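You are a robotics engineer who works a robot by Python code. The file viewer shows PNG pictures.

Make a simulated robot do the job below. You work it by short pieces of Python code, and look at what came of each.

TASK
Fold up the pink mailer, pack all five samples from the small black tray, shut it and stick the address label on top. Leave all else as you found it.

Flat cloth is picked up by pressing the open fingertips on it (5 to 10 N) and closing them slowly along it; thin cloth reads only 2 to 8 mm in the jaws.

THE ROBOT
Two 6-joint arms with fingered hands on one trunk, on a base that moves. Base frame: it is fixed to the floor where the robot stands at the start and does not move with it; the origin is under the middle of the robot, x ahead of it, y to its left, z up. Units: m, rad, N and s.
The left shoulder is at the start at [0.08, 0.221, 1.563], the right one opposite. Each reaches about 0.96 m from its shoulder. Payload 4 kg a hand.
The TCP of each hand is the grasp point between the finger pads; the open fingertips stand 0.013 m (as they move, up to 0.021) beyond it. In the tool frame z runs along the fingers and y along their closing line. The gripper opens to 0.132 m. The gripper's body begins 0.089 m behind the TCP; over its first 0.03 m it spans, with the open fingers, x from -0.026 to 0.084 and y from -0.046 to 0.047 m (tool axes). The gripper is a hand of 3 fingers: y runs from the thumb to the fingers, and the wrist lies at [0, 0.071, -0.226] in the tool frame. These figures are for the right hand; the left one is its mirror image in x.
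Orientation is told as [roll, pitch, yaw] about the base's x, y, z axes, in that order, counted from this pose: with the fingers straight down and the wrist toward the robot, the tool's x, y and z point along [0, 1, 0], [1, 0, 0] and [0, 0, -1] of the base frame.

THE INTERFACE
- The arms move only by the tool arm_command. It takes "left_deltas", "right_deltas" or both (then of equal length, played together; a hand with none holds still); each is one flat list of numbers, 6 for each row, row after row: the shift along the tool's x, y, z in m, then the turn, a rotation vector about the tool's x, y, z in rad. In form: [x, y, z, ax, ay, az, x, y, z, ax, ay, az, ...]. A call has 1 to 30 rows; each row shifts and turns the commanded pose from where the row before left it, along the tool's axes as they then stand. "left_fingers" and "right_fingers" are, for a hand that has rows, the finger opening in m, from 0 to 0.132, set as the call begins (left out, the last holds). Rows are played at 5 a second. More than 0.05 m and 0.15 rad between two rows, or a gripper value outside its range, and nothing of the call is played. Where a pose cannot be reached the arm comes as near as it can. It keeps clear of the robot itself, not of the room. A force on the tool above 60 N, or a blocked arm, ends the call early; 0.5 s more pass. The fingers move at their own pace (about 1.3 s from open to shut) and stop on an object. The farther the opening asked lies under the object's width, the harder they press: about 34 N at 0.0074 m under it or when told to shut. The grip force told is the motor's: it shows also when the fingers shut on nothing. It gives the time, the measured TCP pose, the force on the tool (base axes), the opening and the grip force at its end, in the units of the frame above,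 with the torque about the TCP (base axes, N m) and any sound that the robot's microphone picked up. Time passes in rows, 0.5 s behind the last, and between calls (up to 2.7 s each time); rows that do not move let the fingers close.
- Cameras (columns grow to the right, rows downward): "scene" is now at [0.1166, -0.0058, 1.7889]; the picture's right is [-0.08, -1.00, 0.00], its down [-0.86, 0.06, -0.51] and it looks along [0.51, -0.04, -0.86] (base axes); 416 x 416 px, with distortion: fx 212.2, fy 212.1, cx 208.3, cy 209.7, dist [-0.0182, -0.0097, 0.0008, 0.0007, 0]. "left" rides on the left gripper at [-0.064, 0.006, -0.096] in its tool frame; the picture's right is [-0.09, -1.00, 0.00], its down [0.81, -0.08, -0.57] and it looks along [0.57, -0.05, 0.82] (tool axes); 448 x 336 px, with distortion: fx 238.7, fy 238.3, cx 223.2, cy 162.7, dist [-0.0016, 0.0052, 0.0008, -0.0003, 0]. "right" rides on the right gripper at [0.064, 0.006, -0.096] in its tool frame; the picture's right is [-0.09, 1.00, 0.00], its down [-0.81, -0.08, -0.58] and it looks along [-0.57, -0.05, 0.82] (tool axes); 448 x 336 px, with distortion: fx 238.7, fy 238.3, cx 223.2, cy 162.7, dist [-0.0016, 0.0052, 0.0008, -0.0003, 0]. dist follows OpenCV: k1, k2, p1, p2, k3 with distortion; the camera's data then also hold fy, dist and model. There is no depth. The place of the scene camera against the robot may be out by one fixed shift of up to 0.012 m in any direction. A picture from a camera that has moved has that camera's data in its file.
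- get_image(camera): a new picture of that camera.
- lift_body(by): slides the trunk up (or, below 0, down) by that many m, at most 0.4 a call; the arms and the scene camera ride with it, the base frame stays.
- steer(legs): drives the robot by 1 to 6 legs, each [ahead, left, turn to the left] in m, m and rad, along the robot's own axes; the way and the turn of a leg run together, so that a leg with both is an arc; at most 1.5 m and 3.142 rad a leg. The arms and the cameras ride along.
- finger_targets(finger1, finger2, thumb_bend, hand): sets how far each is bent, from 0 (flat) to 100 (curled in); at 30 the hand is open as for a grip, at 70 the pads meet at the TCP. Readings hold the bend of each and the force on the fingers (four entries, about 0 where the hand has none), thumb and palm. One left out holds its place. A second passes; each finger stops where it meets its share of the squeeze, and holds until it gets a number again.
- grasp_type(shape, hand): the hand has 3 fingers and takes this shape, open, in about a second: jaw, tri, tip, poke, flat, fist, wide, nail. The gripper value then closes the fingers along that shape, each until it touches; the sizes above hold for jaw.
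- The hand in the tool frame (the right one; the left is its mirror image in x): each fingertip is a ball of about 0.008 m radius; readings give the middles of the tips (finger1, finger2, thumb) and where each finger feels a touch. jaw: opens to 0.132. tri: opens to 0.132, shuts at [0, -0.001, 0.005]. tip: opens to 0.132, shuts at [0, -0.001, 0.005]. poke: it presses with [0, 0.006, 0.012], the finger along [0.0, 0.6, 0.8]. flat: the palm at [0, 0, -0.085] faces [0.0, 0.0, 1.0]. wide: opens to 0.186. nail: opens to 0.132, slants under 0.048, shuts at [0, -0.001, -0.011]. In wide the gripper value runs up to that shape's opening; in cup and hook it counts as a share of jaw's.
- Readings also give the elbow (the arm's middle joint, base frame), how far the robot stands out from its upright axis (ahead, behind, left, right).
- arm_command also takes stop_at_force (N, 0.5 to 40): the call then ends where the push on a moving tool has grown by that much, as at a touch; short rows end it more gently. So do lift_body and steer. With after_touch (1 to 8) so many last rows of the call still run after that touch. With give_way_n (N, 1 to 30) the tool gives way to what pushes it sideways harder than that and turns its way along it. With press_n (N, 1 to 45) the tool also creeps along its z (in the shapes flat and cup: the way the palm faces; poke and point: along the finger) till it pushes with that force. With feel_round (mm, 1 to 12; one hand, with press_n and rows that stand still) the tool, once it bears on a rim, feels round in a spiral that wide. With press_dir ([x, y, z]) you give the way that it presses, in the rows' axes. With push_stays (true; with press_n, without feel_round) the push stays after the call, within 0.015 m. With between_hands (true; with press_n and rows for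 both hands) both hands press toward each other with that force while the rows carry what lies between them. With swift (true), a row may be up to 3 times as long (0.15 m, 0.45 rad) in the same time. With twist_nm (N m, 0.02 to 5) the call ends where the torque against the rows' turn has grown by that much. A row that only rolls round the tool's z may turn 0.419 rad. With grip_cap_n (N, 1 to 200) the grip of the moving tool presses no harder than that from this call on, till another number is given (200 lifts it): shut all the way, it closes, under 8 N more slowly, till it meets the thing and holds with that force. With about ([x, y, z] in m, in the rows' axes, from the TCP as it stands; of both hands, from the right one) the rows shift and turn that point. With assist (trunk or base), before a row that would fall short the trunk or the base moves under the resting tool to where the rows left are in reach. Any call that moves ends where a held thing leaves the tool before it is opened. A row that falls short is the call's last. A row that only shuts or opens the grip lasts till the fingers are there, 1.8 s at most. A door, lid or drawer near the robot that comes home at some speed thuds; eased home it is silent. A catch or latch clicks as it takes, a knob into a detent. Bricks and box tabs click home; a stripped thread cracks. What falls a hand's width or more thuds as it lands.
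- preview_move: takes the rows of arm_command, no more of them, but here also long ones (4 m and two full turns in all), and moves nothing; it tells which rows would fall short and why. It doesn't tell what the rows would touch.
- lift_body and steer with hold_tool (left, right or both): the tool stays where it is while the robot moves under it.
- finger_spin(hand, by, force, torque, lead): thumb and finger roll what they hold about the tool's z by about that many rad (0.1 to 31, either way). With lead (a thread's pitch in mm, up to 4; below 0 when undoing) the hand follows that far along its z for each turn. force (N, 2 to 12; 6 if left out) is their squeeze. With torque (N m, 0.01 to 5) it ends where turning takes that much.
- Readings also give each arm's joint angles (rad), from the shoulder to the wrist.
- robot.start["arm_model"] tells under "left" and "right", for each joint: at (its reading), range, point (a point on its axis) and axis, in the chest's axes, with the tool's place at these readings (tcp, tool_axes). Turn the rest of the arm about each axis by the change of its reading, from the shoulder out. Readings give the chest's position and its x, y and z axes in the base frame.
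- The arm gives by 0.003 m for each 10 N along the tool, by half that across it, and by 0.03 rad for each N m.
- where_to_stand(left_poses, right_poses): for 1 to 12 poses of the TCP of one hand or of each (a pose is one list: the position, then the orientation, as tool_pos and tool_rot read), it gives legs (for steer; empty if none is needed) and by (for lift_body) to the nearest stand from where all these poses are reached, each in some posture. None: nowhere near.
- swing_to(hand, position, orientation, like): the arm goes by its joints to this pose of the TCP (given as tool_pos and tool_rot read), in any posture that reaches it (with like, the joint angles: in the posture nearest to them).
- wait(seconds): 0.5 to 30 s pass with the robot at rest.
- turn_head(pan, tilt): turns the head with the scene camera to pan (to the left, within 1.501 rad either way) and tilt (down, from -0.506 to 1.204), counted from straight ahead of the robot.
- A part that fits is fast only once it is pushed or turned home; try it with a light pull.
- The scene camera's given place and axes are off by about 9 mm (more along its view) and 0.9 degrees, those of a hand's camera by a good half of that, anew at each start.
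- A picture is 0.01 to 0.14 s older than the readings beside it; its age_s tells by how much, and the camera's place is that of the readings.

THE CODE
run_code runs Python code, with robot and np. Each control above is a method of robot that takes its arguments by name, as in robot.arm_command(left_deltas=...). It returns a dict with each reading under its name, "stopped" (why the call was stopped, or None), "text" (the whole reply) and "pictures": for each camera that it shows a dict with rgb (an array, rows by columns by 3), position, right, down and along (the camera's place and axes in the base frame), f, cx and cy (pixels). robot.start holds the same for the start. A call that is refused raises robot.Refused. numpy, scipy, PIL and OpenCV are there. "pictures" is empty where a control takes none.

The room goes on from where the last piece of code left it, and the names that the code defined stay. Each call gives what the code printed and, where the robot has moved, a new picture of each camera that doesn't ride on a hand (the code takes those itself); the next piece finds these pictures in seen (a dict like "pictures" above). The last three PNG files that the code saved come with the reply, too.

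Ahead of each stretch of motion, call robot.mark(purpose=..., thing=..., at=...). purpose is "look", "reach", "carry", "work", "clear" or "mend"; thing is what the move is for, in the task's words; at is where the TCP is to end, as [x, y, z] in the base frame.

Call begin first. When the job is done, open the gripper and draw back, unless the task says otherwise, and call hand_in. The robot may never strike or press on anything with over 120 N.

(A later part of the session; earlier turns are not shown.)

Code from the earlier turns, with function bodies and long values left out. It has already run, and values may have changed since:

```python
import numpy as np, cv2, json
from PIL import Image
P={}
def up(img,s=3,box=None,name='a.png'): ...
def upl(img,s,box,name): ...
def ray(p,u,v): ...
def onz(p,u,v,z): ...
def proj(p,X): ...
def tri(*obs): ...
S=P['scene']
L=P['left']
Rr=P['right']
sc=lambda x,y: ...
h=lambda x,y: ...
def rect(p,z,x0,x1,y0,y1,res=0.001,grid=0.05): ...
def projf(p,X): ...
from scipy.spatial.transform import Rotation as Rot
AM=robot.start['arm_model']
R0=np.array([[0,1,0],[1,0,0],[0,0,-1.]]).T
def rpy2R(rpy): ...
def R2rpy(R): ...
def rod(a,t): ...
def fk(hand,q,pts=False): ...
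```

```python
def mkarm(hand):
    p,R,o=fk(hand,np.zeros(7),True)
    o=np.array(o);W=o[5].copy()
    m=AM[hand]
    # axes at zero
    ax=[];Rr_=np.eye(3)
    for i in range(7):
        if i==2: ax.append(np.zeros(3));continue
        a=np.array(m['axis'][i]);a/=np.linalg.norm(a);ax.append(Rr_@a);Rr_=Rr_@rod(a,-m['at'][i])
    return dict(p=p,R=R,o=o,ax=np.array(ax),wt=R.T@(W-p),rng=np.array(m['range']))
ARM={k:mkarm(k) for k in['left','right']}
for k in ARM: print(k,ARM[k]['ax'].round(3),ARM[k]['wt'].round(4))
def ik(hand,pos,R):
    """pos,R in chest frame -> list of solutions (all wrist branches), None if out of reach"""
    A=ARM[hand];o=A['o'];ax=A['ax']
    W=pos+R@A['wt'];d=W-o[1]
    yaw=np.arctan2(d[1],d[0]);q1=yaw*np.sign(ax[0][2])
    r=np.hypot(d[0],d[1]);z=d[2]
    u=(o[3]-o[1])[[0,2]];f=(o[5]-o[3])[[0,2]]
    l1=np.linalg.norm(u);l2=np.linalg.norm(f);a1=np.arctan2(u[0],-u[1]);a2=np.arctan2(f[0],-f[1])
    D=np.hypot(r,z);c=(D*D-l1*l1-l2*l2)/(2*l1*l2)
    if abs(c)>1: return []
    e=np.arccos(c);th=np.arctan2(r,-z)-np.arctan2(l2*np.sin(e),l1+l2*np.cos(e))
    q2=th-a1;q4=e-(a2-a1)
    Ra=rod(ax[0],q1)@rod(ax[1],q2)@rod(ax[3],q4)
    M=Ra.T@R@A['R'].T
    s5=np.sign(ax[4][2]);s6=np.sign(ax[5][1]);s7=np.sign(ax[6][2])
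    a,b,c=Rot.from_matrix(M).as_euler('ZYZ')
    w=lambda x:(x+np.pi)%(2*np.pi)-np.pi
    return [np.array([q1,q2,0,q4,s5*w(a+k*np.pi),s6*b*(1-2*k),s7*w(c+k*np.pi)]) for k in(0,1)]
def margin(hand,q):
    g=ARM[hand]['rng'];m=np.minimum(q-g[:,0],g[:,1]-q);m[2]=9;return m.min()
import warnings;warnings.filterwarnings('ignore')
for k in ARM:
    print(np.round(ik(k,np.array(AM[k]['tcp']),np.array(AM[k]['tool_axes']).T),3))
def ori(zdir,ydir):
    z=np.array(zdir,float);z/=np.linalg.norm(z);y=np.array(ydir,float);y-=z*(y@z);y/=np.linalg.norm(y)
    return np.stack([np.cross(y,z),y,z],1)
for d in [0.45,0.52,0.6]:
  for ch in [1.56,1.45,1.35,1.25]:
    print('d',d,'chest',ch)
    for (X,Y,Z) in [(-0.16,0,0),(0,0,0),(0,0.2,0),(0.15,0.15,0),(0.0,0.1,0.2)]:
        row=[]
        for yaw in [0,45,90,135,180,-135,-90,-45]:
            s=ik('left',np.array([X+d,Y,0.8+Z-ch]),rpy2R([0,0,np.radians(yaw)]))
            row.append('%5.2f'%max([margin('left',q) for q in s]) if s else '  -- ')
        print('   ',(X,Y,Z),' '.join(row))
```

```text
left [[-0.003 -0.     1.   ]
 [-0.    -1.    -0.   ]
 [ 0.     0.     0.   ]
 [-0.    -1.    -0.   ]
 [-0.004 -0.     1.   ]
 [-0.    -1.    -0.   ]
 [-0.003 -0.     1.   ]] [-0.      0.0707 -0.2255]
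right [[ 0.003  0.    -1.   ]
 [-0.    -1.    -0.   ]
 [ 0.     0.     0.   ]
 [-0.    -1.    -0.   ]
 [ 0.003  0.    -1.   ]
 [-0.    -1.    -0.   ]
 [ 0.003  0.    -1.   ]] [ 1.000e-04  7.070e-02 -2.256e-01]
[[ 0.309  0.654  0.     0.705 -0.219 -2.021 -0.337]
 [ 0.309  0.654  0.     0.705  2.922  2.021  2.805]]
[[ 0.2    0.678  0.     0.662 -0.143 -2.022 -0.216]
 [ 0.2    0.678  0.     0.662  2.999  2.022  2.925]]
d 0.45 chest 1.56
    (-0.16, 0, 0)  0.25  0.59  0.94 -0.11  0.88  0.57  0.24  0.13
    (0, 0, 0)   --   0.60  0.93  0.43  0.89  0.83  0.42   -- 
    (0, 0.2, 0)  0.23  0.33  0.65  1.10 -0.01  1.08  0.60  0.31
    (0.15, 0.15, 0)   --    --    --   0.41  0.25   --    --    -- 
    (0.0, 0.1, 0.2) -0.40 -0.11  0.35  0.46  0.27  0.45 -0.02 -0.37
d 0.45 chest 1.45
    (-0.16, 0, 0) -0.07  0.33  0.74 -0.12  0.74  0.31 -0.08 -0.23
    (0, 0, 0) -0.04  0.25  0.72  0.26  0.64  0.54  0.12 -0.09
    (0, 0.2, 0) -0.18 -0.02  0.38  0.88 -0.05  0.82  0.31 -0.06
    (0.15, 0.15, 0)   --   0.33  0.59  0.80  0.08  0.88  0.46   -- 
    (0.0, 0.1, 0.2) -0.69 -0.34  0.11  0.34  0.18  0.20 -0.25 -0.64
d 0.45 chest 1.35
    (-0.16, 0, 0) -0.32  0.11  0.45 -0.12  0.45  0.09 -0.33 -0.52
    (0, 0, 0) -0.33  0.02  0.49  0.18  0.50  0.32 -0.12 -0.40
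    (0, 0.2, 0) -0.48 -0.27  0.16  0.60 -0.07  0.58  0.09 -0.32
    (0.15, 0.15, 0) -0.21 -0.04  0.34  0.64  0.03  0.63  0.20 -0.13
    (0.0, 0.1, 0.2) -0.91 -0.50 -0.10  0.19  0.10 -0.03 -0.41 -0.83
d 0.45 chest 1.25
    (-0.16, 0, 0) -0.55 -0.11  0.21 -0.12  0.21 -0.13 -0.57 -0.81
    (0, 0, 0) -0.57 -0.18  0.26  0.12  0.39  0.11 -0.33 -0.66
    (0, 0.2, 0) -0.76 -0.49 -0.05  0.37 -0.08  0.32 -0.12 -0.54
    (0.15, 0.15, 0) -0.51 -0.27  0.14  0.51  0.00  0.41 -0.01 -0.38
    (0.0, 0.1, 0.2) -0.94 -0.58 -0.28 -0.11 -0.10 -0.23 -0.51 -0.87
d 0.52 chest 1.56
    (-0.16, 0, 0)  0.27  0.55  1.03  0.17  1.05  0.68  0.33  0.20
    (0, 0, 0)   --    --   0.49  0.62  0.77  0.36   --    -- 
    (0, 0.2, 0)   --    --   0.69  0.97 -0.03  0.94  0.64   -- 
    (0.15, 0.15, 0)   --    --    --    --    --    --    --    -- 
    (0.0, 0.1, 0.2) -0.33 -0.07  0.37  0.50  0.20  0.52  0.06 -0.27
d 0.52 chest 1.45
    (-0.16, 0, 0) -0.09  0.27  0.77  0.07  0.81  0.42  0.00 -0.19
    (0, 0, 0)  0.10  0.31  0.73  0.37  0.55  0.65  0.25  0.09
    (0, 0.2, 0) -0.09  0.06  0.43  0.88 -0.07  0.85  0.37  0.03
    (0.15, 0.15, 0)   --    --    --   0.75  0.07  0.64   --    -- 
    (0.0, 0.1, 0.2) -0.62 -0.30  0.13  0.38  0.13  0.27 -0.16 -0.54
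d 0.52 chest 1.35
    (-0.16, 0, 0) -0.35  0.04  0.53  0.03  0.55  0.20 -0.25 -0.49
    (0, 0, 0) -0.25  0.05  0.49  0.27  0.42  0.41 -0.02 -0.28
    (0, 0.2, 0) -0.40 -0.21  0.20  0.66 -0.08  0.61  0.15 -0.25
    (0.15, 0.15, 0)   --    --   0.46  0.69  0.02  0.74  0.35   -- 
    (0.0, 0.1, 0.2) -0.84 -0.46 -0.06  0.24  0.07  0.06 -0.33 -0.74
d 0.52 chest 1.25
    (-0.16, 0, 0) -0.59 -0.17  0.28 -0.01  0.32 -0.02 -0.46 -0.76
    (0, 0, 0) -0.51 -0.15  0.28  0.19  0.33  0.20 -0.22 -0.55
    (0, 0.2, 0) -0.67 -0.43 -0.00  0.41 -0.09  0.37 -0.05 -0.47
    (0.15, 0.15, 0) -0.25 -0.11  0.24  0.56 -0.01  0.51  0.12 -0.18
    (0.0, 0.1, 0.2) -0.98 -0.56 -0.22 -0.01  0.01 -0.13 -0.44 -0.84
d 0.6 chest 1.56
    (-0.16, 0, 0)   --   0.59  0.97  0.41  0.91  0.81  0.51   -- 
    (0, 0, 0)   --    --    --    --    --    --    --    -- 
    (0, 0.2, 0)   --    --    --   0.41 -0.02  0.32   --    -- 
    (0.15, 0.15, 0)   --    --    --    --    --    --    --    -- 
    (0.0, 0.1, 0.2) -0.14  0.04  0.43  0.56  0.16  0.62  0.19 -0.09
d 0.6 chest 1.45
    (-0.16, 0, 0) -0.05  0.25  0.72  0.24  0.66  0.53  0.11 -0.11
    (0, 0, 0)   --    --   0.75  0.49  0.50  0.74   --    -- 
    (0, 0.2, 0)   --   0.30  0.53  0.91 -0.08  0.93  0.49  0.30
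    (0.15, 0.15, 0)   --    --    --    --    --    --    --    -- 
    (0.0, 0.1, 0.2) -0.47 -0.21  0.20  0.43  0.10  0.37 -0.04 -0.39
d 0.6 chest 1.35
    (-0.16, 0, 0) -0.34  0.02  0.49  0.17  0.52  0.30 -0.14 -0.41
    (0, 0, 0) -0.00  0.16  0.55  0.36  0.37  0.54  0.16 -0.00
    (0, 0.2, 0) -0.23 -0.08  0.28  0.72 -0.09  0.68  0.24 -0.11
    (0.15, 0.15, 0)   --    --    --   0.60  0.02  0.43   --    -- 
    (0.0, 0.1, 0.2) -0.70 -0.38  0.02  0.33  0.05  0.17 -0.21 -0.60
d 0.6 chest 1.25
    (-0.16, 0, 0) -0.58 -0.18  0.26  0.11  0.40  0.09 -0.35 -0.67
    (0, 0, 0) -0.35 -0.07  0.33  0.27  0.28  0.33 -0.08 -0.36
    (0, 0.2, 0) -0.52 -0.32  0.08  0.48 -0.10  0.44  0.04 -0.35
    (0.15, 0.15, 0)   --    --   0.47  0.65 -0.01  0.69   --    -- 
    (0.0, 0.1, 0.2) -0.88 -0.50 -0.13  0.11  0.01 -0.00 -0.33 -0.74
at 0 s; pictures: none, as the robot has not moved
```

```python
ST={}
def upd(r):
    global last
    last=r
    for k,v in r.items():
        if k not in('pictures','text'): ST[k]=v
    return r
upd(robot.start)
th=-0.29
tgt=np.array([0.142,0.264])-np.array([-0.0024,0.0035]);dth=th+0.004
V=np.array([[np.sin(dth)/dth,-(1-np.cos(dth))/dth],[(1-np.cos(dth))/dth,np.sin(dth)/dth]])
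al=np.linalg.solve(V,tgt);print(al)
robot.mark(purpose='reach',thing='pink mailer',at=[0.80,0.48,0.95])
r=upd(robot.steer(legs=[[float(al[0]),float(al[1]),dth]]))
print(r['text'])
P1={c:robot.get_image(camera=c)['pictures'][c] for c in['scene','left','right']}
upl(P1['scene']['rgb'],3,(0,0,416,416),'a.png')
up(P1['left']['rgb'],2,None,'b.png');up(P1['right']['rgb'],2,None,'c.png')
```

```text
[0.10616288 0.27937112]
t: 2.6
left_tool_pos: [0.8029, 0.4852, 0.9505]
left_tool_rot: [-0.003, 0.003, -0.288]
left_contact_force: [-0.2, 1.0, 0.2]
left_wrist_torque: [0.0, 0.01, 0.01]
left_opening: 0.1318
left_grip_force: 0.0
left_shape: jaw
left_bend: [30.0, 30.0, 30.0]
left_finger forces: [0.0, 0.0, 0.1, 0.0, 0.1, 0.0]
left_fingertips: [[-0.0117, 0.0746, 0.0042], [0.0129, 0.0745, 0.0059], [-0.0001, -0.0752, 0.0045]]
left_joint angles: [0.311, 0.656, 0.0, 0.7, -0.22, -2.021, -0.339]
left_elbow: [0.5402, 0.4566, 1.2902]
right_tool_pos: [0.6145, -0.2291, 0.9516]
right_tool_rot: [-0.002, 0.004, -0.288]
right_contact_force: [-0.2, 0.3, 0.4]
right_wrist_torque: [0.0, 0.01, -0.01]
right_opening: 0.1318
right_grip_force: 0.1
right_shape: jaw
right_bend: [30.0, 30.0, 30.0]
right_finger forces: [0.1, 0.0, 0.0, 0.1, 0.0, 0.1]
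right_fingertips: [[0.0123, 0.0739, 0.0053], [-0.0116, 0.0743, 0.005], [0.0008, -0.0746, 0.0041]]
right_joint angles: [0.199, 0.679, 0.0, 0.66, -0.141, -2.021, -0.216]
right_elbow: [0.3925, -0.1001, 1.2942]
trunk travel left (down, up): [-0.815, 0.025]
robot x, y, heading: [0.1435, 0.263, -0.287]
stands out: [0.723, 0.29, 0.451, 0.383]
chest position: [0.1491, 0.2618, 1.5627]
chest axes: [[0.959, -0.2834, -0.0042], [0.2834, 0.959, -0.0014], [0.0044, 0.0001, 1.0]]
head pan, tilt: [-0.075, 1.028]
at 3 s; pictures: scene, a.png, b.png, c.png
```

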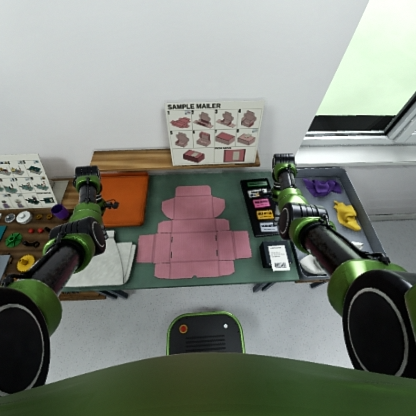

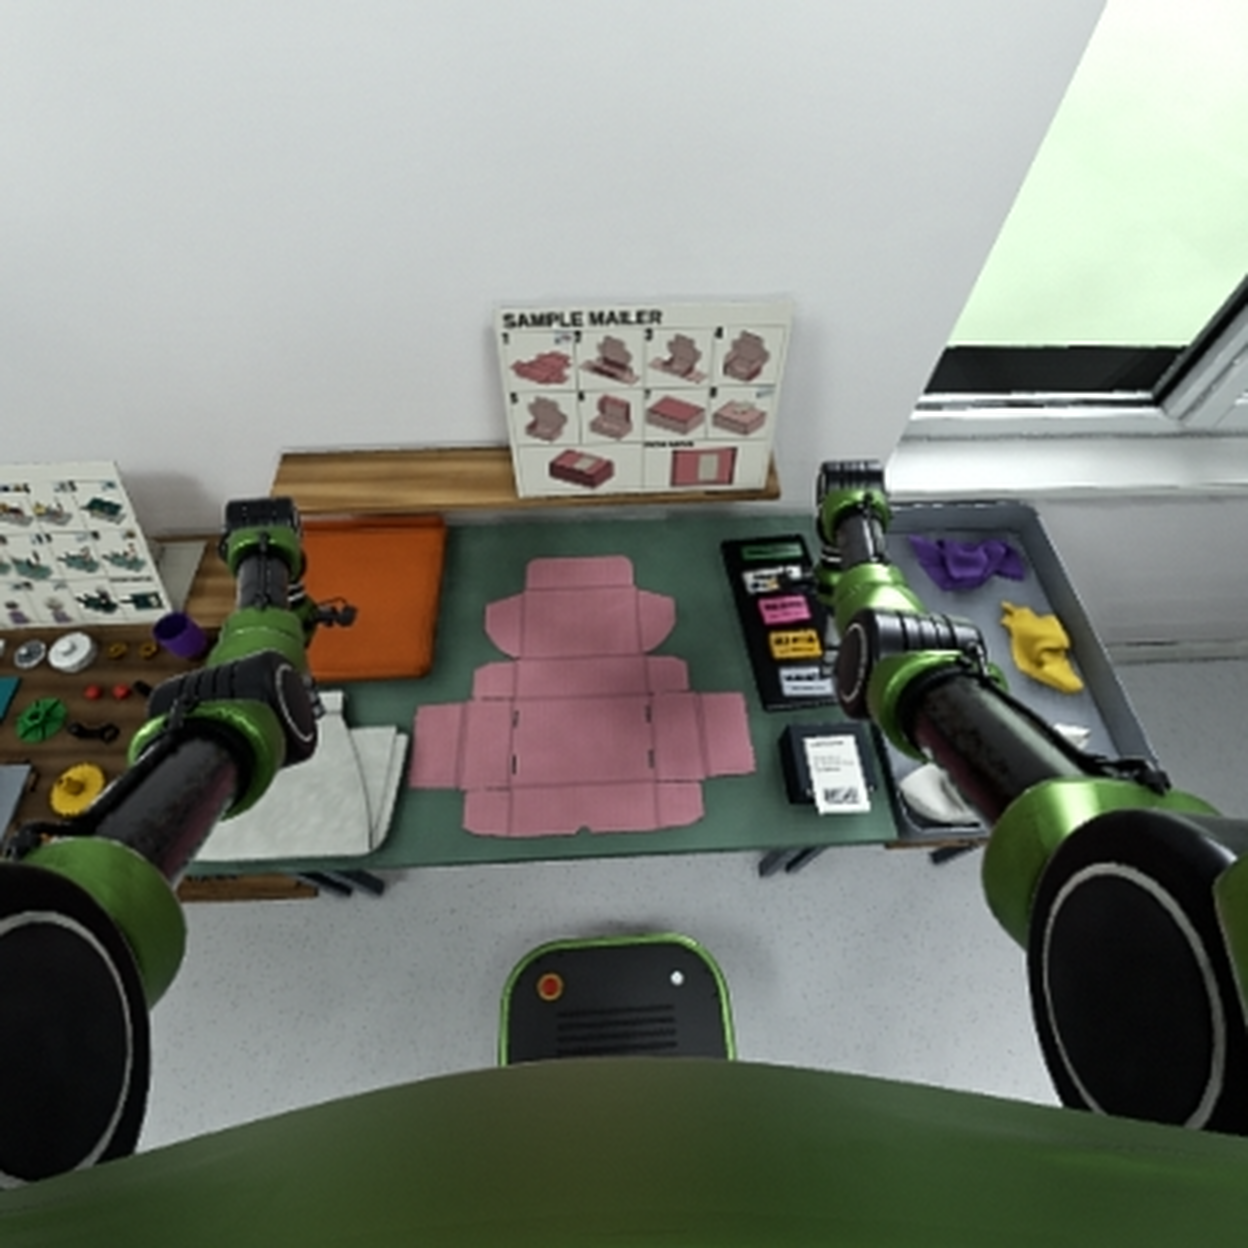

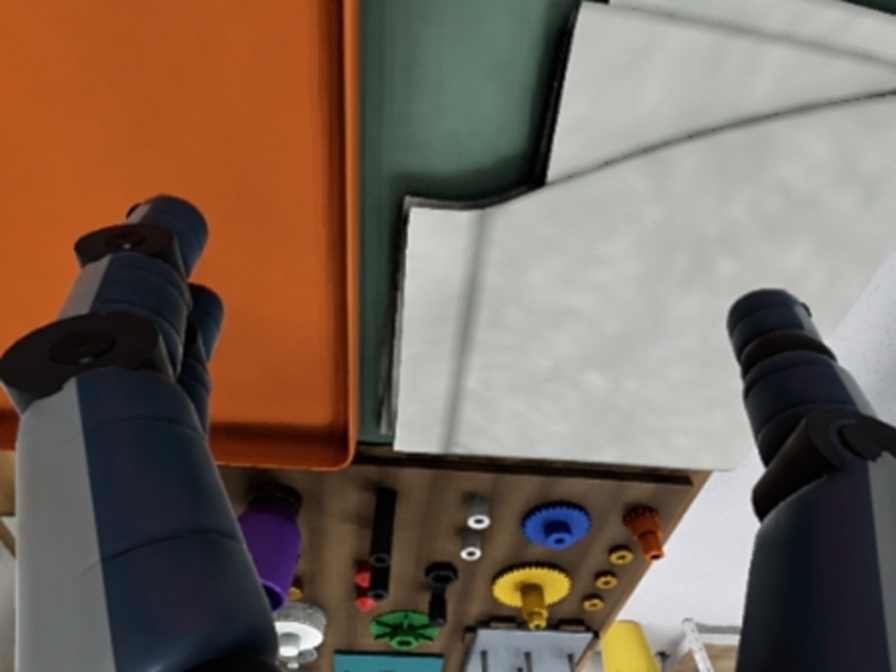

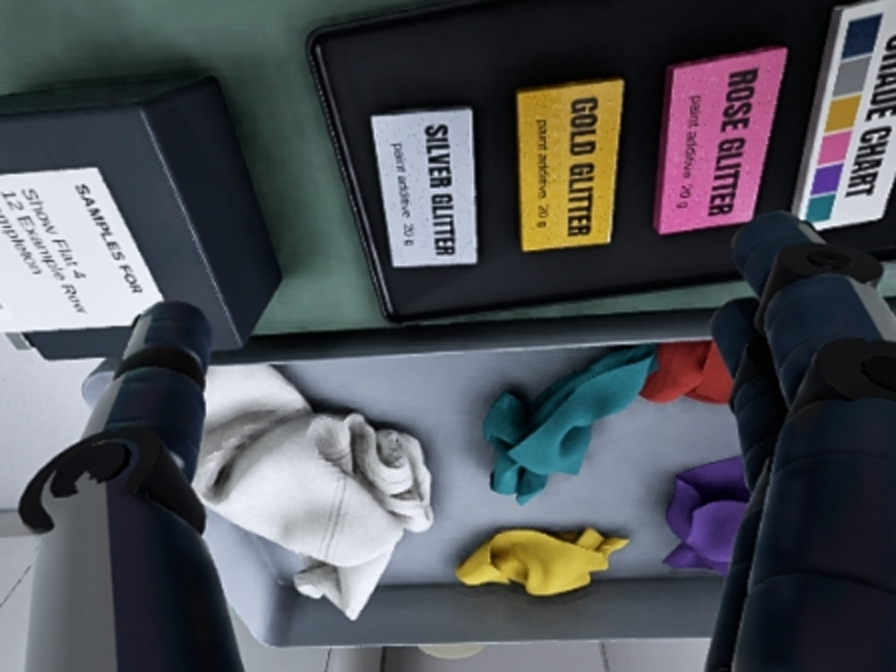

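```python
R1=P1['right'];S1=P1['scene'];L1=P1['left']
print('tray corner',tri((Rr,*h(340,116)),(R1,*h(392,319))))
print('silver far-right',tri((Rr,*h(474,48)),(R1,*h(478,263))))
print('gold near-right',tri((Rr,*h(535,51)),(R1,*h(522,252))))
print('gold far-right',tri((Rr,*h(636,70)),(R1,*h(610,243))))
print('rose far-right',tri((Rr,*h(795,90)),(R1,*h(752,224))))
print('rose near-right',tri((Rr,*h(694,78)),(R1,*h(661,234))))
print('shirt',tri((L,*h(124,183)),(L1,*h(581,1))))
# dense match of the two scene pictures over the blank
best=[]
for z in np.arange(0.76,0.84,0.01):
    a=rect(S,z,0.45,1.05,-0.15,0.47,0.002,0).astype(float);b=rect(S1,z,0.45,1.05,-0.15,0.47,0.002,0).astype(float)
    fa=a[...,0]-a[...,1];fb=b[...,0]-b[...,1]
    sh,resp=cv2.phaseCorrelate(np.clip(fa,-10,40),np.clip(fb,-10,40))
    print(round(z,3),np.round(np.array(sh)*0.002,4),round(resp,2))
```

```text
tray corner (array([ 0.53731668, -0.32131901,  0.78589489]), [0.0006740476135365529, 0.0006740476135365547])
silver far-right (array([ 0.60685395, -0.29612729,  0.79947212]), [0.0004094115630797451, 0.00040941156307974964])
gold near-right (array([ 0.63360721, -0.29961505,  0.79870981]), [0.00047356060350745466, 0.0004735606035075642])
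gold far-right (array([ 0.68101725, -0.31197547,  0.79928753]), [0.00044094817808944806, 0.00044094817808925535])
rose far-right (array([ 0.75425584, -0.32674596,  0.80351439]), [0.0005811674837316805, 0.0005811674837315183])
rose near-right (array([ 0.70928452, -0.31823751,  0.79729206]), [0.0004408463744765892, 0.00044084637447647533])
shirt (array([0.73585373, 0.4344309 , 0.8026709 ]), [0.002119430984412395, 0.0021194309844124277])
0.76 [0.001  0.0007] 0.38
0.77 [0.0014 0.0012] 0.59
0.78 [0.001  0.0009] 0.83
0.79 [-0.0001  0.0003] 0.93
0.8 [-0.0012 -0.0004] 0.85
0.81 [-0.0016 -0.0008] 0.58
0.82 [-0.0016 -0.0004] 0.35
0.83 [-0.001  -0.0007] 0.24
at 3 s; pictures: none, as the robot has not moved
```

```python
from scipy.spatial.transform import Slerp
YAW=-0.287;OW=np.array([0.63,0.15,0.0]);RW=rod([0,0,1],YAW)
w2b=lambda p:RW@np.array(p,float)+OW
b2w=lambda p:RW.T@(np.array(p,float)-OW)
D=np.radians
def meas(hand): return b2w(ST[hand+'_tool_pos']),RW.T@rpy2R(ST[hand+'_tool_rot'])
def HO(yaw,tilt=0,side=0):
    """W-frame tool orientation: yaw deg; tilt: tool z leans toward the thumb side (deg); side: about tool y"""
    return rod([0,0,1],D(yaw))@R0@rod([1,0,0],D(tilt))@rod([0,1,0],D(side))
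CMD={k:meas(k) for k in['left','right']}
def wcam(p):
    q=dict(p);q['position']=b2w(p['position'])
    for k in['right','down','along']:q[k]=RW.T@np.array(p[k])
    return q
def seg(a,b,n=None,v=0.04,w=0.13,ease=False):
    d=np.linalg.norm(b[0]-a[0]);rv=Rot.from_matrix(a[1].T@b[1]).as_rotvec()
    if n is None:n=max(1,int(np.ceil(max(d/v,np.linalg.norm(rv)/w)-1e-9)))
    ts=np.arange(1,n+1)/n
    return [(a[0]+(np.array(b[0])-a[0])*t,a[1]@Rot.from_rotvec(rv*t).as_matrix()) for t in ts]
def path(hand,wps,v=0.04,w=0.13,start=None):
    a=start or CMD[hand];out=[]
    for wp in wps:
        b=(np.array(wp[0],float),a[1] if wp[1] is None else wp[1])
        out+=seg(a,b,n=wp[2] if len(wp)>2 else None,v=v,w=w);a=b
    return out
def rows(hand,ps):
    a=CMD[hand];o=[]
    for b in ps:
        o+=list(a[1].T@(b[0]-a[0]))+list(Rot.from_matrix(a[1].T@b[1]).as_rotvec());a=b
    return [float(x) for x in o]
def chk(hand,ps,dz=0,q0=None,verbose=True):
    C=np.array(ST['chest axes']).T;cp=np.array(ST['chest position'])+[0,0,dz]
    q=np.array(ST[hand+'_joint angles']) if q0 is None else q0;ms=[];js=[]
    for p,R in ps:
        s=ik(hand,C.T@(w2b(p)-cp),C.T@RW@R)
        if not s: ms.append(-9);continue
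        best=None
        for c in s:
            c=c.copy()
            for i in(4,6): c[i]+=2*np.pi*np.round((q[i]-c[i])/(2*np.pi))
            if best is None or np.abs(c-q).max()<np.abs(best-q).max():best=c
        js.append(np.abs(best-q).max());q=best;ms.append(margin(hand,q))
    if verbose:print(hand,'n',len(ps),'min margin %.2f at %d'%(min(ms),int(np.argmin(ms))),'max step %.2f'%max(js or[0]),'q end',q.round(2))
    return min(ms),q
def show(r=None,hands=('left','right')):
    r=r or last
    if r.get('stopped'):print('STOPPED:',r['stopped'])
    for k in hands:
        p,R=meas(k);e=Rot.from_matrix(CMD[k][1].T@R).magnitude()
        print(k,'W',p.round(4),'err',((p-CMD[k][0])*1000).round(1),'%.3f'%e,'F',(RW.T@np.array(ST[k+'_contact_force'])).round(1),'open',ST[k+'_opening'],'grip',ST[k+'_grip_force'],'ff',ST[k+'_finger forces'])
    known=('t:','left_','right_','trunk','robot x','stands','chest','head')
    for l in r['text'].split('\n'):
        if not l.startswith(known):print('  >',l)
    print('t',ST['t'])
def pad(a,n,hand):
    return a+[a[-1] if a else CMD[hand]]*(n-len(a))
def go(left=None,right=None,lf=None,rf=None,quiet=False,**kw):
    ps={k:v for k,v in(('left',left),('right',right)) if v is not None}
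    n=max(len(v) for v in ps.values());ps={k:pad(v,n,k) for k,v in ps.items()}
    for i in range(0,n,30):
        a={k+'_deltas':rows(k,v[i:i+30]) for k,v in ps.items()}
        if i==0:
            if lf is not None:a['left_fingers']=lf
            if rf is not None:a['right_fingers']=rf
        r=upd(robot.arm_command(**a,**kw))
        for k,v in ps.items():CMD[k]=v[i:i+30][-1]
        if r.get('stopped'):
            if not quiet:show(r)
            for k in ps:CMD[k]=meas(k)
            return r
    if not quiet:show(r)
    return r
def mark(purpose,thing,p):robot.mark(purpose=purpose,thing=thing,at=[float(x) for x in w2b(p)])
LOG=[]
def snap(*cams):
    o={}
    for c in cams or('scene','left','right'):
        p=wcam(robot.get_image(camera=c)['pictures'][c]);p['cam']=c
        if c!='scene':p['tool']=meas(c)
        p['t']=ST['t'];LOG.append(p);o[c]=p
    return o
def save(img,name):Image.fromarray(img).save(name)
Image.fromarray(rect(wcam(S1),0.787,-0.25,0.5,-0.5,0.45,0.0008)).save('a.png')
pl=path('left',[((-0.10,0.16,1.13),HO(120),17)]);pr=path('right',[((0.02,-0.12,1.13),HO(-130),19)])
chk('left',pl);chk('right',pr)
print(CMD)
```

```text
left n 17 min margin -0.34 at 5 max step 0.19 q end [ 0.11 -0.14  0.    2.34  0.65 -1.81  2.27]
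right n 19 min margin -0.21 at 4 max step 0.17 q end [-0.19  0.15  0.    2.    0.42 -1.57  2.59]
{'left': (array([0.0709408 , 0.37043333, 0.9505    ]), array([[ 9.90995365e-04,  9.99995000e-01, -3.00298050e-03],
       [ 9.99995009e-01, -9.99995333e-04, -2.99699402e-03],
       [-2.99998200e-03, -2.99999550e-03, -9.99991000e-01]])), 'right': (array([ 0.09244818, -0.36798151,  0.9516    ]), array([[ 9.91997864e-04,  9.99991500e-01, -4.00197933e-03],
       [ 9.99997508e-01, -9.99991833e-04, -1.99599769e-03],
       [-1.99998267e-03, -3.99998933e-03, -9.99990000e-01]]))}
at 3 s; pictures: a.png
```

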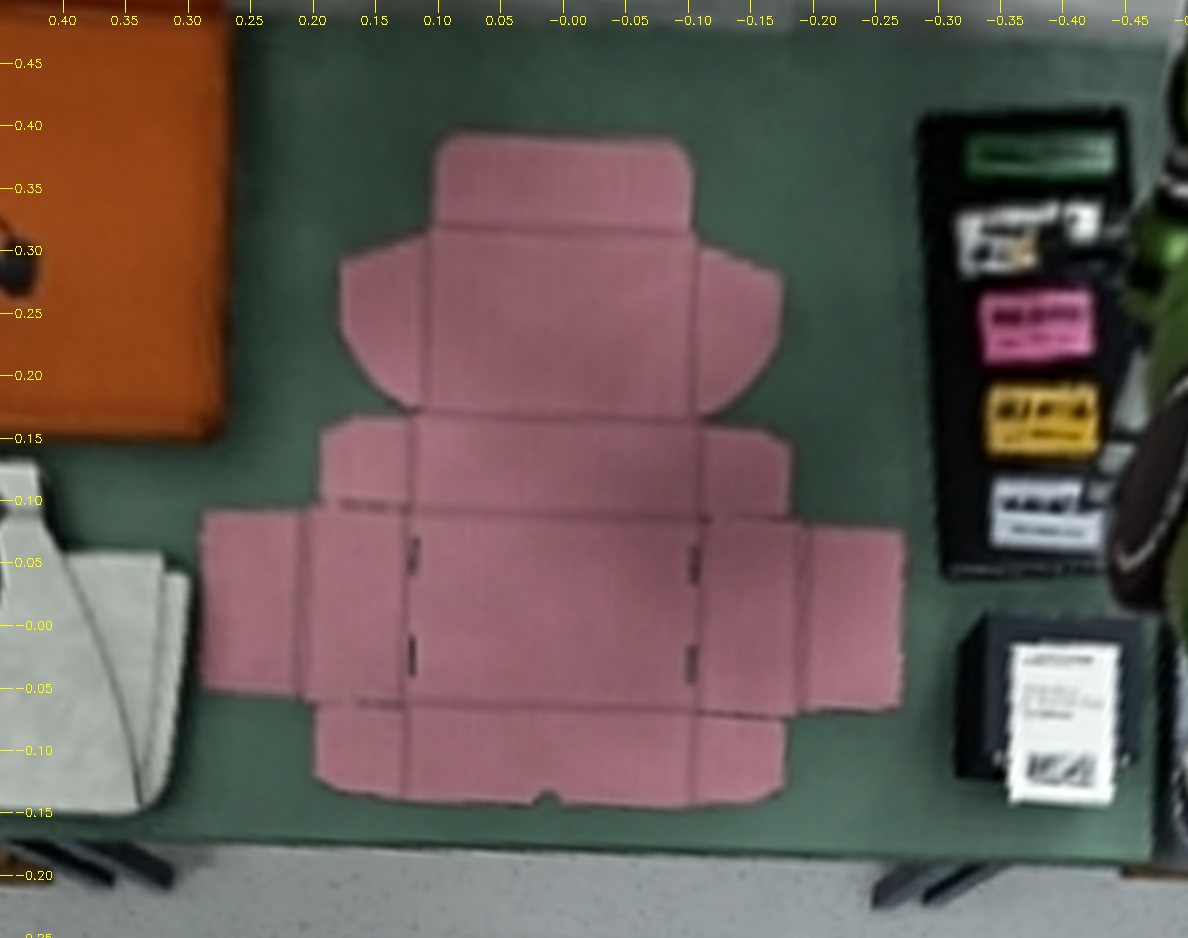

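```python
pl=path('left',[((-0.13,0.14,0.95),HO(125,10),18)]);pr=path('right',[((0.065,-0.09,0.96),HO(-120,15),18)])
_,ql=chk('left',pl);_,qr=chk('right',pr)
def mg(hand,p,R,dz):
    C=np.array(ST['chest axes']).T;cp=np.array(ST['chest position'])+[0,0,dz]
    s=ik(hand,C.T@(w2b(p)-cp),C.T@RW@R)
    if not s:return '   --      '
    q=s[0] if s[0][5]<0 else s[1]
    return '%5.2f(%4.1f)'%(margin(hand,q),q[6])
for dz in[-0.1,-0.16,-0.22,-0.28]:
    print('dz',dz)
    for nm,p,t in[('front',(-0.14,0.09,0.79),25),('front0',(-0.14,0.09,0.79),0),('frontup',(-0.05,0.09,0.85),25),('wing',(0.26,0.17,0.79),25),('bear',(0.13,0.19,0.79),25),('lidup',(0.06,0.15,0.97),40),('side',(-0.06,0.25,0.79),25),('sideup',(0,0.11,0.94),25),('in',(0,0.1,0.82),0)]:
        print('  %8s'%nm,' '.join(mg('left',p,HO(y,t),dz) for y in[60,90,120,140,160,180]))
```

```text
left n 18 min margin -0.20 at 4 max step 0.15 q end [ 0.17 -0.4   0.    1.96  0.83 -1.22  1.85]
right n 18 min margin -0.05 at 3 max step 0.14 q end [-0.12  0.12  0.    1.46  0.85 -1.06  1.98]
dz -0.1
     front  0.02( 1.0)  0.36( 1.3)  0.75( 1.4)  0.64( 1.5) -0.03( 3.0)  0.64(-1.5)
    front0  0.26( 1.2)  0.59( 1.6)  0.78( 2.0)  0.50( 2.5) -0.13( 3.1)  0.49(-2.5)
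   frontup -0.04( 1.2)  0.33( 1.4)  0.83( 1.7)  0.75( 1.9)  0.29( 2.7)  0.73(-2.1)
      wing    --          --          --          --          --       -0.04(-0.2)
      bear    --          --        0.69( 1.3)  0.98( 1.5)  1.14( 1.8) -0.12(-3.1)
     lidup -0.25( 1.2)  0.12( 1.6)  0.60( 1.7)  0.73( 1.9)  0.62( 2.2)  0.32(-2.7)
      side -0.11( 0.7)  0.10( 1.0)  0.46( 1.3)  0.79( 1.4)  0.83( 1.6)  0.76( 2.0)
    sideup -0.18( 1.4)  0.20( 1.6)  0.67( 1.9)  0.58( 2.2)  0.28( 2.7)  0.35(-2.7)
        in  0.20( 1.2)  0.49( 1.6)  0.82( 2.0)  0.57( 2.4)  0.07( 2.9)  0.19(-2.8)
dz -0.16
     front -0.09( 1.2)  0.29( 1.4)  0.68( 1.6)  0.58( 1.8) -0.11( 3.1)  0.58(-1.8)
    front0  0.13( 1.3)  0.46( 1.7)  0.59( 2.2)  0.42( 2.6) -0.14( 3.1)  0.41(-2.6)
   frontup -0.13( 1.4)  0.25( 1.6)  0.66( 1.8)  0.56( 2.1)  0.16( 2.8)  0.54(-2.3)
      wing    --          --          --        0.48( 1.4)  0.79( 1.9)  0.06(-2.9)
      bear    --        0.32( 1.0)  0.73( 1.5)  1.06( 1.8)  0.87( 2.1) -0.13(-3.1)
     lidup -0.31( 1.5)  0.09( 1.7)  0.57( 1.9)  0.57( 2.0)  0.46( 2.4)  0.16(-2.8)
      side -0.28( 0.9) -0.00( 1.2)  0.39( 1.5)  0.72( 1.6)  0.74( 1.8)  0.65( 2.3)
    sideup -0.24( 1.6)  0.14( 1.8)  0.55( 2.1)  0.43( 2.3)  0.18( 2.8)  0.25(-2.8)
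        in  0.05( 1.3)  0.36( 1.7)  0.68( 2.1)  0.49( 2.5)  0.05( 3.0)  0.15(-2.9)
dz -0.22
     front -0.17( 1.4)  0.21( 1.6)  0.48( 1.7)  0.42( 2.0) -0.13( 3.1)  0.42(-2.0)
    front0 -0.01( 1.4)  0.32( 1.8)  0.42( 2.3)  0.35( 2.6) -0.14( 3.1)  0.35(-2.7)
   frontup -0.21( 1.5)  0.18( 1.8)  0.49( 2.0)  0.39( 2.3)  0.08( 2.9)  0.36(-2.5)
      wing    --          --        0.38( 1.4)  0.88( 1.8)  0.72( 2.3) -0.04(-3.0)
      bear    --        0.25( 1.3)  0.65( 1.7)  0.97( 1.9)  0.66( 2.3) -0.13(-3.1)
     lidup -0.32( 1.7)  0.08( 1.9)  0.53( 2.1)  0.44( 2.2)  0.32( 2.6)  0.07(-2.9)
      side -0.41( 1.1) -0.09( 1.4)  0.31( 1.6)  0.64( 1.8)  0.54( 2.0)  0.44( 2.6)
    sideup -0.29( 1.8)  0.08( 2.0)  0.43( 2.2)  0.30( 2.5)  0.11( 2.9)  0.16(-2.8)
        in -0.08( 1.4)  0.23( 1.8)  0.53( 2.2)  0.42( 2.6)  0.02( 3.0)  0.12(-2.9)
dz -0.28
     front -0.24( 1.6)  0.14( 1.7)  0.31( 1.9)  0.24( 2.2) -0.13( 3.1)  0.24(-2.2)
    front0 -0.14( 1.6)  0.18( 1.9)  0.26( 2.3)  0.23( 2.7) -0.14( 3.1)  0.23(-2.7)
   frontup -0.26( 1.7)  0.12( 1.9)  0.35( 2.2)  0.24( 2.4)  0.03( 3.0)  0.21(-2.6)
      wing    --          --        0.76( 1.7)  0.99( 2.0)  0.53( 2.5) -0.07(-3.1)
      bear -0.08( 1.0)  0.16( 1.5)  0.57( 1.8)  0.88( 2.1)  0.50( 2.5) -0.13(-3.1)
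     lidup -0.32( 1.9)  0.08( 2.1)  0.48( 2.2)  0.33( 2.4)  0.21( 2.7)  0.01(-3.0)
      side -0.50( 1.3) -0.16( 1.6)  0.24( 1.8)  0.48( 1.9)  0.37( 2.2)  0.30( 2.7)
    sideup -0.31( 2.0)  0.03( 2.2)  0.33( 2.4)  0.19( 2.6)  0.05( 2.9)  0.09(-2.9)
        in -0.20( 1.5)  0.10( 1.9)  0.39( 2.3)  0.35( 2.6)  0.00( 3.0)  0.09(-2.9)
at 3 s; pictures: none, as the robot has not moved
```

```python
def curve(hand,p,R,n,fp=lambda t:t,fr=lambda t:t,start=None):
    a=start or CMD[hand];rv=Rot.from_matrix(a[1].T@R).as_rotvec();p=np.array(p,float)
    return [(a[0]+(p-a[0])*fp(t),a[1]@Rot.from_rotvec(rv*fr(t)).as_matrix()) for t in np.arange(1,n+1)/n]
lag=lambda t:(lambda s:s*s*(3-2*s))(np.clip((t-0.15)/0.85,0,1))
n=18
def cv_(hand,p,yaw,tilt):
    a=CMD[hand];p=np.array(p)
    return [(a[0]+(p-a[0])*lag(t),HO(yaw*t,tilt*lag(t))) for t in np.arange(1,n+1)/n]
pl=cv_('left',(-0.13,0.14,0.95),125,10);pr=cv_('right',(0.065,-0.09,0.96),-120,15)
ml,_=chk('left',pl);mr,_=chk('right',pr)
print(robot.preview_move(left_deltas=rows('left',pl),right_deltas=rows('right',pr))['text'][:600])
if min(ml,mr)>-0.06:
    mark('reach','pink mailer',pr[-1][0])
    go(pl,pr,rf=0.0)
    r=upd(robot.lift_body(by=-0.17,hold_tool='both'));show(r)
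    print(ST['chest position'])
    A=snap()
    up(A['scene']['rgb'],3,None,'a.png');up(A['left']['rgb'],2,None,'b.png');up(A['right']['rgb'],2,None,'c.png')
```

```text
left n 18 min margin -0.11 at 7 max step 0.16 q end [ 0.17 -0.4   0.    1.96  0.83 -1.22  1.85]
right n 18 min margin 0.01 at 5 max step 0.15 q end [-0.12  0.12  0.    1.46  0.85 -1.06  1.98]
left hand would fall short: row 4, 5, 6, 7, 8, 9, 10, 11, 12, 13, 14, 15, 16, 17 (row 4: joint 5 at its end (1 is at the shoulder); short by 0.008 m and 0.122 rad; another posture of the arm reaches the last pose; with assist the robot looks for a place from which the rows are in reach)
left fingertips at the last pose, as now bent (base frame): [[0.531, 0.392, 0.933], [0.509, 0.384, 0.933], [0.567, 0.249, 0.96]]
right fingertips at the last pose, as now bent (base frame): [[0.622, -0.011, 0.937], [0.605, 0.007, 0.937], [0.717, 0.097, 0.977]]
at 3 s; pictures: scene
```

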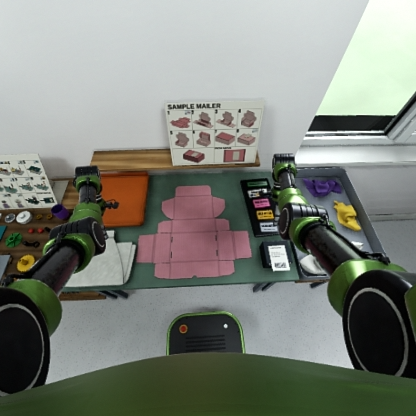

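```python
lag2=lambda t:(lambda s:s*s*(3-2*s))(np.clip((t-0.25)/0.75,0,1))
n=19
def cv_(hand,p,yaw,tilt,b):
    a=CMD[hand];p=np.array(p)
    return [(a[0]+(p-a[0])*lag2(t),HO(yaw*t,tilt*lag2(t)-b*np.sin(np.pi*min(t/0.8,1)))) for t in np.arange(1,n+1)/n]
pl=cv_('left',(-0.13,0.14,0.95),125,10,9);pr=cv_('right',(0.065,-0.09,0.96),-120,15,3)
ml,_=chk('left',pl);mr,_=chk('right',pr)
tx=robot.preview_move(left_deltas=rows('left',pl),right_deltas=rows('right',pr))['text'];print(tx[:400])
if 'fall short' not in tx:
    mark('reach','pink mailer',pr[-1][0])
    go(pl,pr,rf=0.0)
    r=upd(robot.lift_body(by=-0.17,hold_tool='both'));show(r)
    print(ST['chest position'])
    A=snap()
    up(A['scene']['rgb'],3,None,'a.png');up(A['left']['rgb'],2,None,'b.png');up(A['right']['rgb'],2,None,'c.png')
```

```text
left n 19 min margin -0.02 at 2 max step 0.15 q end [ 0.17 -0.4   0.    1.96  0.83 -1.22  1.85]
right n 19 min margin -0.00 at 2 max step 0.14 q end [-0.12  0.12  0.    1.46  0.85 -1.06  1.98]
left hand would fall short: row 1, 3, 6, 7, 8, 9, 10, 11, 12, 13, 14, 15, 16, 17 (row 1: joint 5 at its end (1 is at the shoulder); short by 0.002 m and 0.052 rad; another posture of the arm reaches the last pose; with assist the robot looks for a place from which the rows are in reach)
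right hand would fall short: row 3 (row 3: joint 5 at its end (1 is at the shoulder); short by 0.002 m and 0.105
at 3 s; pictures: scene
```

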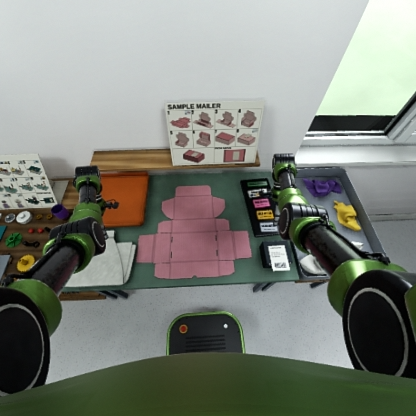

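```python
def cv_(hand,p,yaw,tilt,b):
    a=CMD[hand];p=np.array(p)
    f=lambda t:np.interp(t,[0,0.12,0.25,0.5,0.85,1],[0,0.65,1,0.9,0.1,0])
    g=lambda t:np.interp(t,[0,0.12,1],[0,0.06,1])
    return [(a[0]+(p-a[0])*lag(t),rod([0,1,0],-D(b)*f(t))@HO(yaw*g(t),tilt*lag2(t))) for t in np.arange(1,n+1)/n]
pl=cv_('left',(-0.13,0.14,0.95),125,10,18);pr=cv_('right',(0.065,-0.09,0.96),-120,15,12)
ml,_=chk('left',pl);mr,_=chk('right',pr)
def big(hand,ps):
    r=np.array(rows(hand,ps)).reshape(-1,6);return np.linalg.norm(r[:,:3],axis=1).max().round(3),np.linalg.norm(r[:,3:],axis=1).max().round(3)
print(big('left',pl),big('right',pr))
tx=robot.preview_move(left_deltas=rows('left',pl),right_deltas=rows('right',pr))['text'];print(tx[:500])
if 'fall short' not in tx:
    mark('reach','pink mailer',pr[-1][0])
    go(pl,pr,rf=0.0)
    r=upd(robot.lift_body(by=-0.17,hold_tool='both'));show(r)
    print(ST['chest position'])
    A=snap()
    up(A['scene']['rgb'],3,None,'a.png');up(A['left']['rgb'],2,None,'b.png');up(A['right']['rgb'],2,None,'c.png')
```

```text
left n 19 min margin -0.00 at 0 max step 0.15 q end [ 0.17 -0.4   0.    1.96  0.83 -1.22  1.85]
right n 19 min margin -0.01 at 1 max step 0.14 q end [-0.12  0.12  0.    1.46  0.85 -1.06  1.98]
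(np.float64(0.028), np.float64(0.132)) (np.float64(0.026), np.float64(0.126))
every row is in reach
left fingertips at the last pose, as now bent (base frame): [[0.532, 0.392, 0.933], [0.509, 0.384, 0.933], [0.567, 0.249, 0.96]]
right fingertips at the last pose, as now bent (base frame): [[0.622, -0.011, 0.937], [0.605, 0.006, 0.937], [0.717, 0.097, 0.977]]
left W [-0.1306  0.1394  0.9497] err [-0.6 -0.6 -0.3] 0.002 F [0.6 0.1 0.7] open 0.1318 grip 0.0 ff [0.0, 0.1, 0.0, 0.0, 0.1, 0.0]
right W [ 0.0561 -0.0925  0.9602] err [-8.9 -2.5  0.2] 0.043 F [0.4 0.6 0.2] open 0.0 grip 24.9 ff [0.0, 0.0, 0.0, 0.1, 0.0, 0.0]
  > left joints allow a turn about the tool's z of: [1.222, -0.698]
  > right joints allow a turn about the tool's z of: [0.698, -1.571]
t 7.8
left W [-0.1312  0.1389  0.9499] err [-1.2 -1.1 -0.1] 0.002 F [ 0.1  0.2 -0.3] open 0.1318 grip 0.0 ff [0.1, 0.1, 0.0, 0.0, 0.0, 0.0]
right W [ 0.0559 -0.0922  0.9606] err [-9.1 -2.2  0.6] 0.045 F [0.5 0.  0.2] open 0.0 grip 33.9 ff [0.0, 0.0, 0.0, 0.0, 0.1, 0.0]
t 11.0
[0.1453, 0.262, 1.3954]
at 11 s; pictures: scene, a.png, b.png, c.png
```

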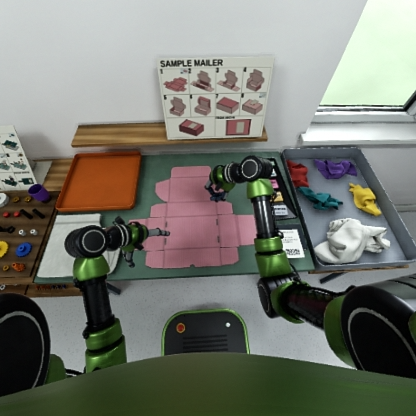

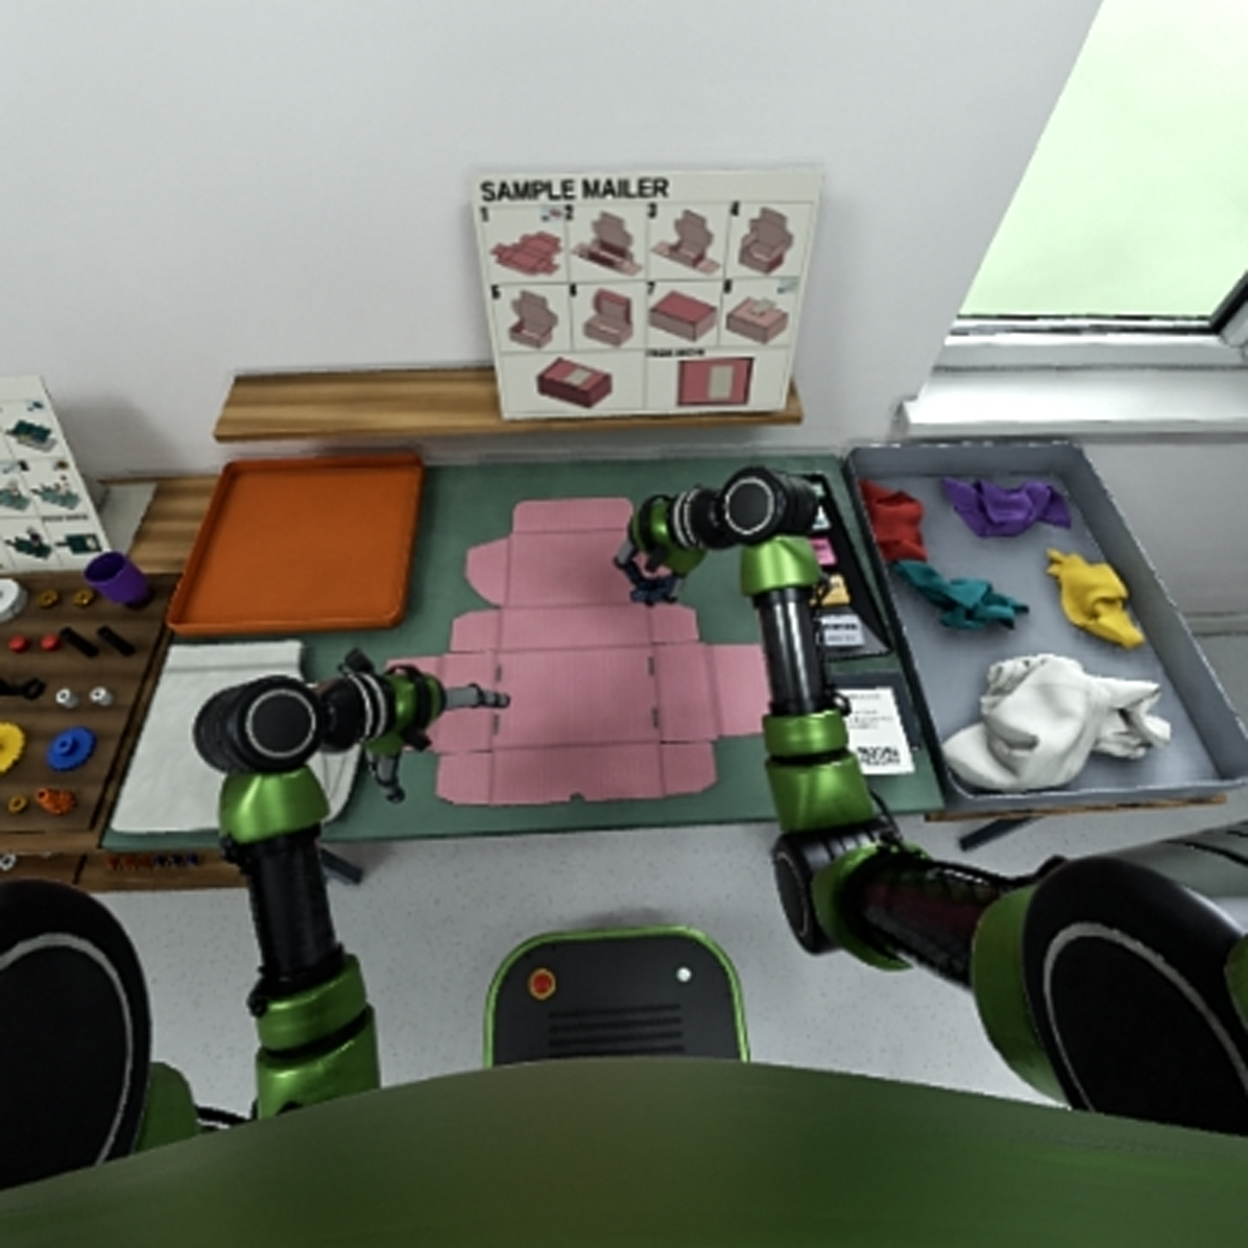

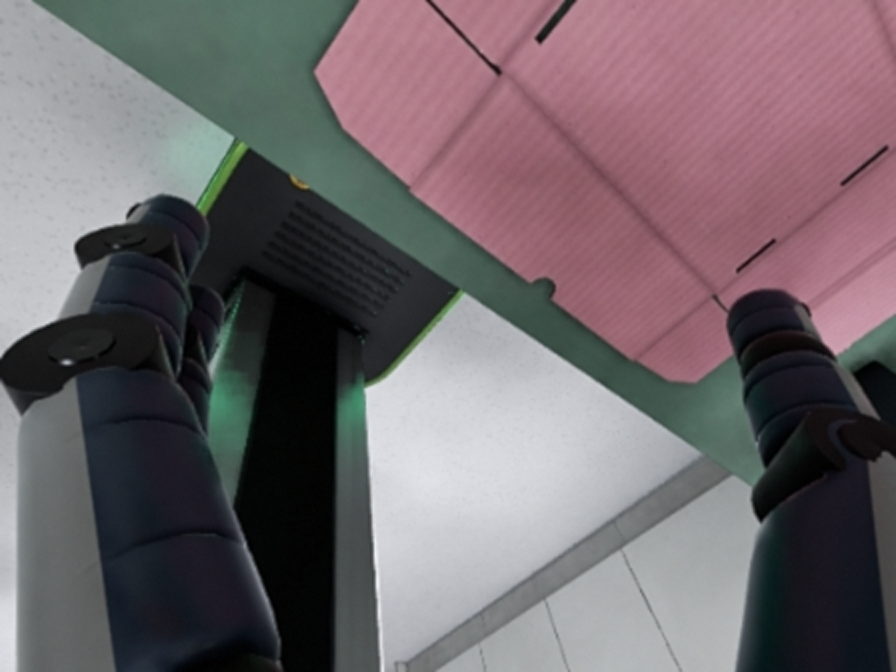

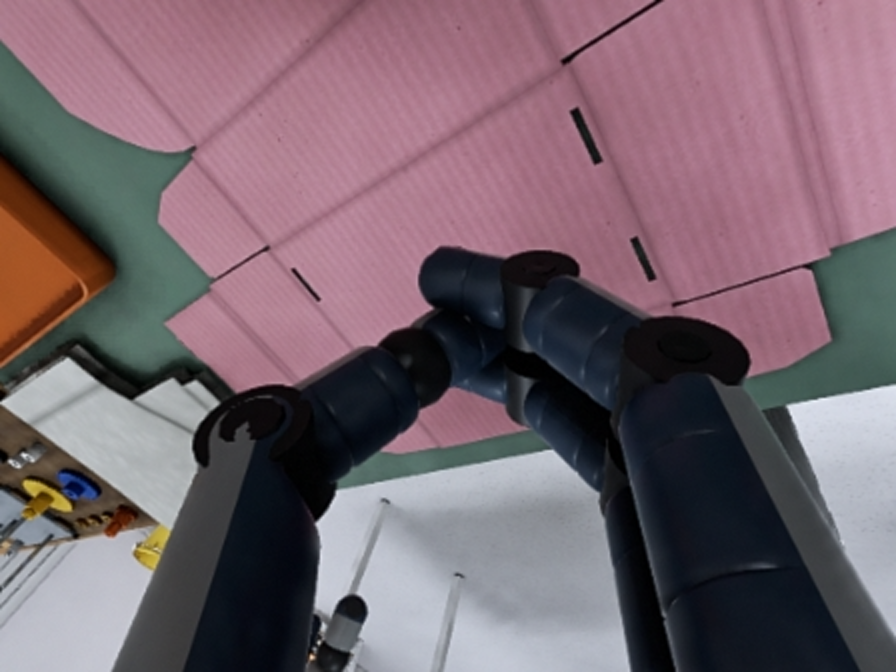

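```python
print(last['text'])
chk('right',[CMD['right']]);chk('right',[meas('right')]);chk('left',[meas('left')])
print(Rot.from_matrix(CMD['right'][1].T@meas('right')[1]).as_rotvec())
print(robot.preview_move(right_deltas=[0]*6)['text'])
p,R=meas('right');print([w2b(p+R@np.array(t)).round(4) for t in ST['right_fingertips']]);p,R=CMD['right'];print([w2b(p+R@np.array(t)).round(4) for t in ST['right_fingertips']])
save(rect(A['left'],0.787,-0.2,0.15,-0.25,0.25,0.0004),'a.png')
save(rect(A['right'],0.787,-0.2,0.3,-0.25,0.32,0.0005),'b.png')
upl(A['scene']['rgb'],10,(155,52,278,142),'c.png')
```

```text
t: 11.0
left_tool_pos: [0.5435, 0.3204, 0.9499]
left_tool_rot: [0.0, 0.176, 1.895]
left_contact_force: [0.2, 0.2, -0.3]
left_wrist_torque: [0.0, -0.01, 0.03]
left_opening: 0.1318
left_grip_force: 0.0
left_shape: jaw
left_bend: [30.0, 30.0, 30.0]
left_finger forces: [0.1, 0.1, 0.0, 0.0, 0.0, 0.0]
left_fingertips: [[-0.0117, 0.0746, 0.0042], [0.0129, 0.0745, 0.0059], [-0.0001, -0.0752, 0.0045]]
left_joint angles: [0.164, -0.349, 0.0, 2.419, 0.763, -1.588, 2.227]
left_elbow: [0.1912, 0.464, 1.0315]
right_tool_pos: [0.6575, 0.0458, 0.9606]
right_tool_rot: [-0.027, 0.245, -2.356]
right_contact_force: [0.5, -0.1, 0.2]
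right_wrist_torque: [0.0, -0.05, -0.01]
right_opening: 0.0
right_grip_force: 33.9
right_shape: jaw
right_bend: [74.0, 74.0, 75.0]
right_finger forces: [0.0, 0.0, 0.0, 0.0, 0.1, 0.0]
right_fingertips: [[0.0127, -0.0009, 0.0017], [-0.0118, -0.002, 0.0025], [0.0002, 0.0039, -0.0007]]
right_joint angles: [-0.115, 0.176, 0.0, 1.894, 0.747, -1.456, 2.346]
right_elbow: [0.2568, 0.0128, 1.0337]
trunk travel left (down, up): [-0.645, 0.195]
robot x, y, heading: [0.1434, 0.2629, -0.287]
stands out: [0.623, 0.29, 0.317, 0.3]
chest position: [0.1453, 0.262, 1.3954]
chest axes: [[0.959, -0.2836, -0.0015], [0.2836, 0.959, -0.0001], [0.0015, -0.0003, 1.0]]
head pan, tilt: [-0.075, 1.028]
right n 1 min margin 0.61 at 0 max step 0.06 q end [-0.12  0.18  0.    1.87  0.73 -1.4   2.34]
right n 1 min margin 0.56 at 0 max step 0.02 q end [-0.11  0.19  0.    1.87  0.75 -1.45  2.34]
left n 1 min margin 0.16 at 0 max step 0.01 q end [ 0.16 -0.34  0.    2.41  0.77 -1.58  2.23]
[-0.0171296  -0.03336454 -0.02435649]
every row is in reach
right fingertips at the last pose, as now bent (base frame): [[0.667, 0.039, 0.959], [0.65, 0.056, 0.959], [0.655, 0.043, 0.961]]
[array([0.6674, 0.0378, 0.9588]), array([0.6509, 0.0559, 0.959 ]), array([0.6549, 0.0429, 0.9603])]
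[array([0.6766, 0.037 , 0.9586]), array([0.6606, 0.0556, 0.9581]), array([0.6641, 0.0424, 0.9597])]
at 11 s; pictures: scene, a.png, b.png, c.png
```

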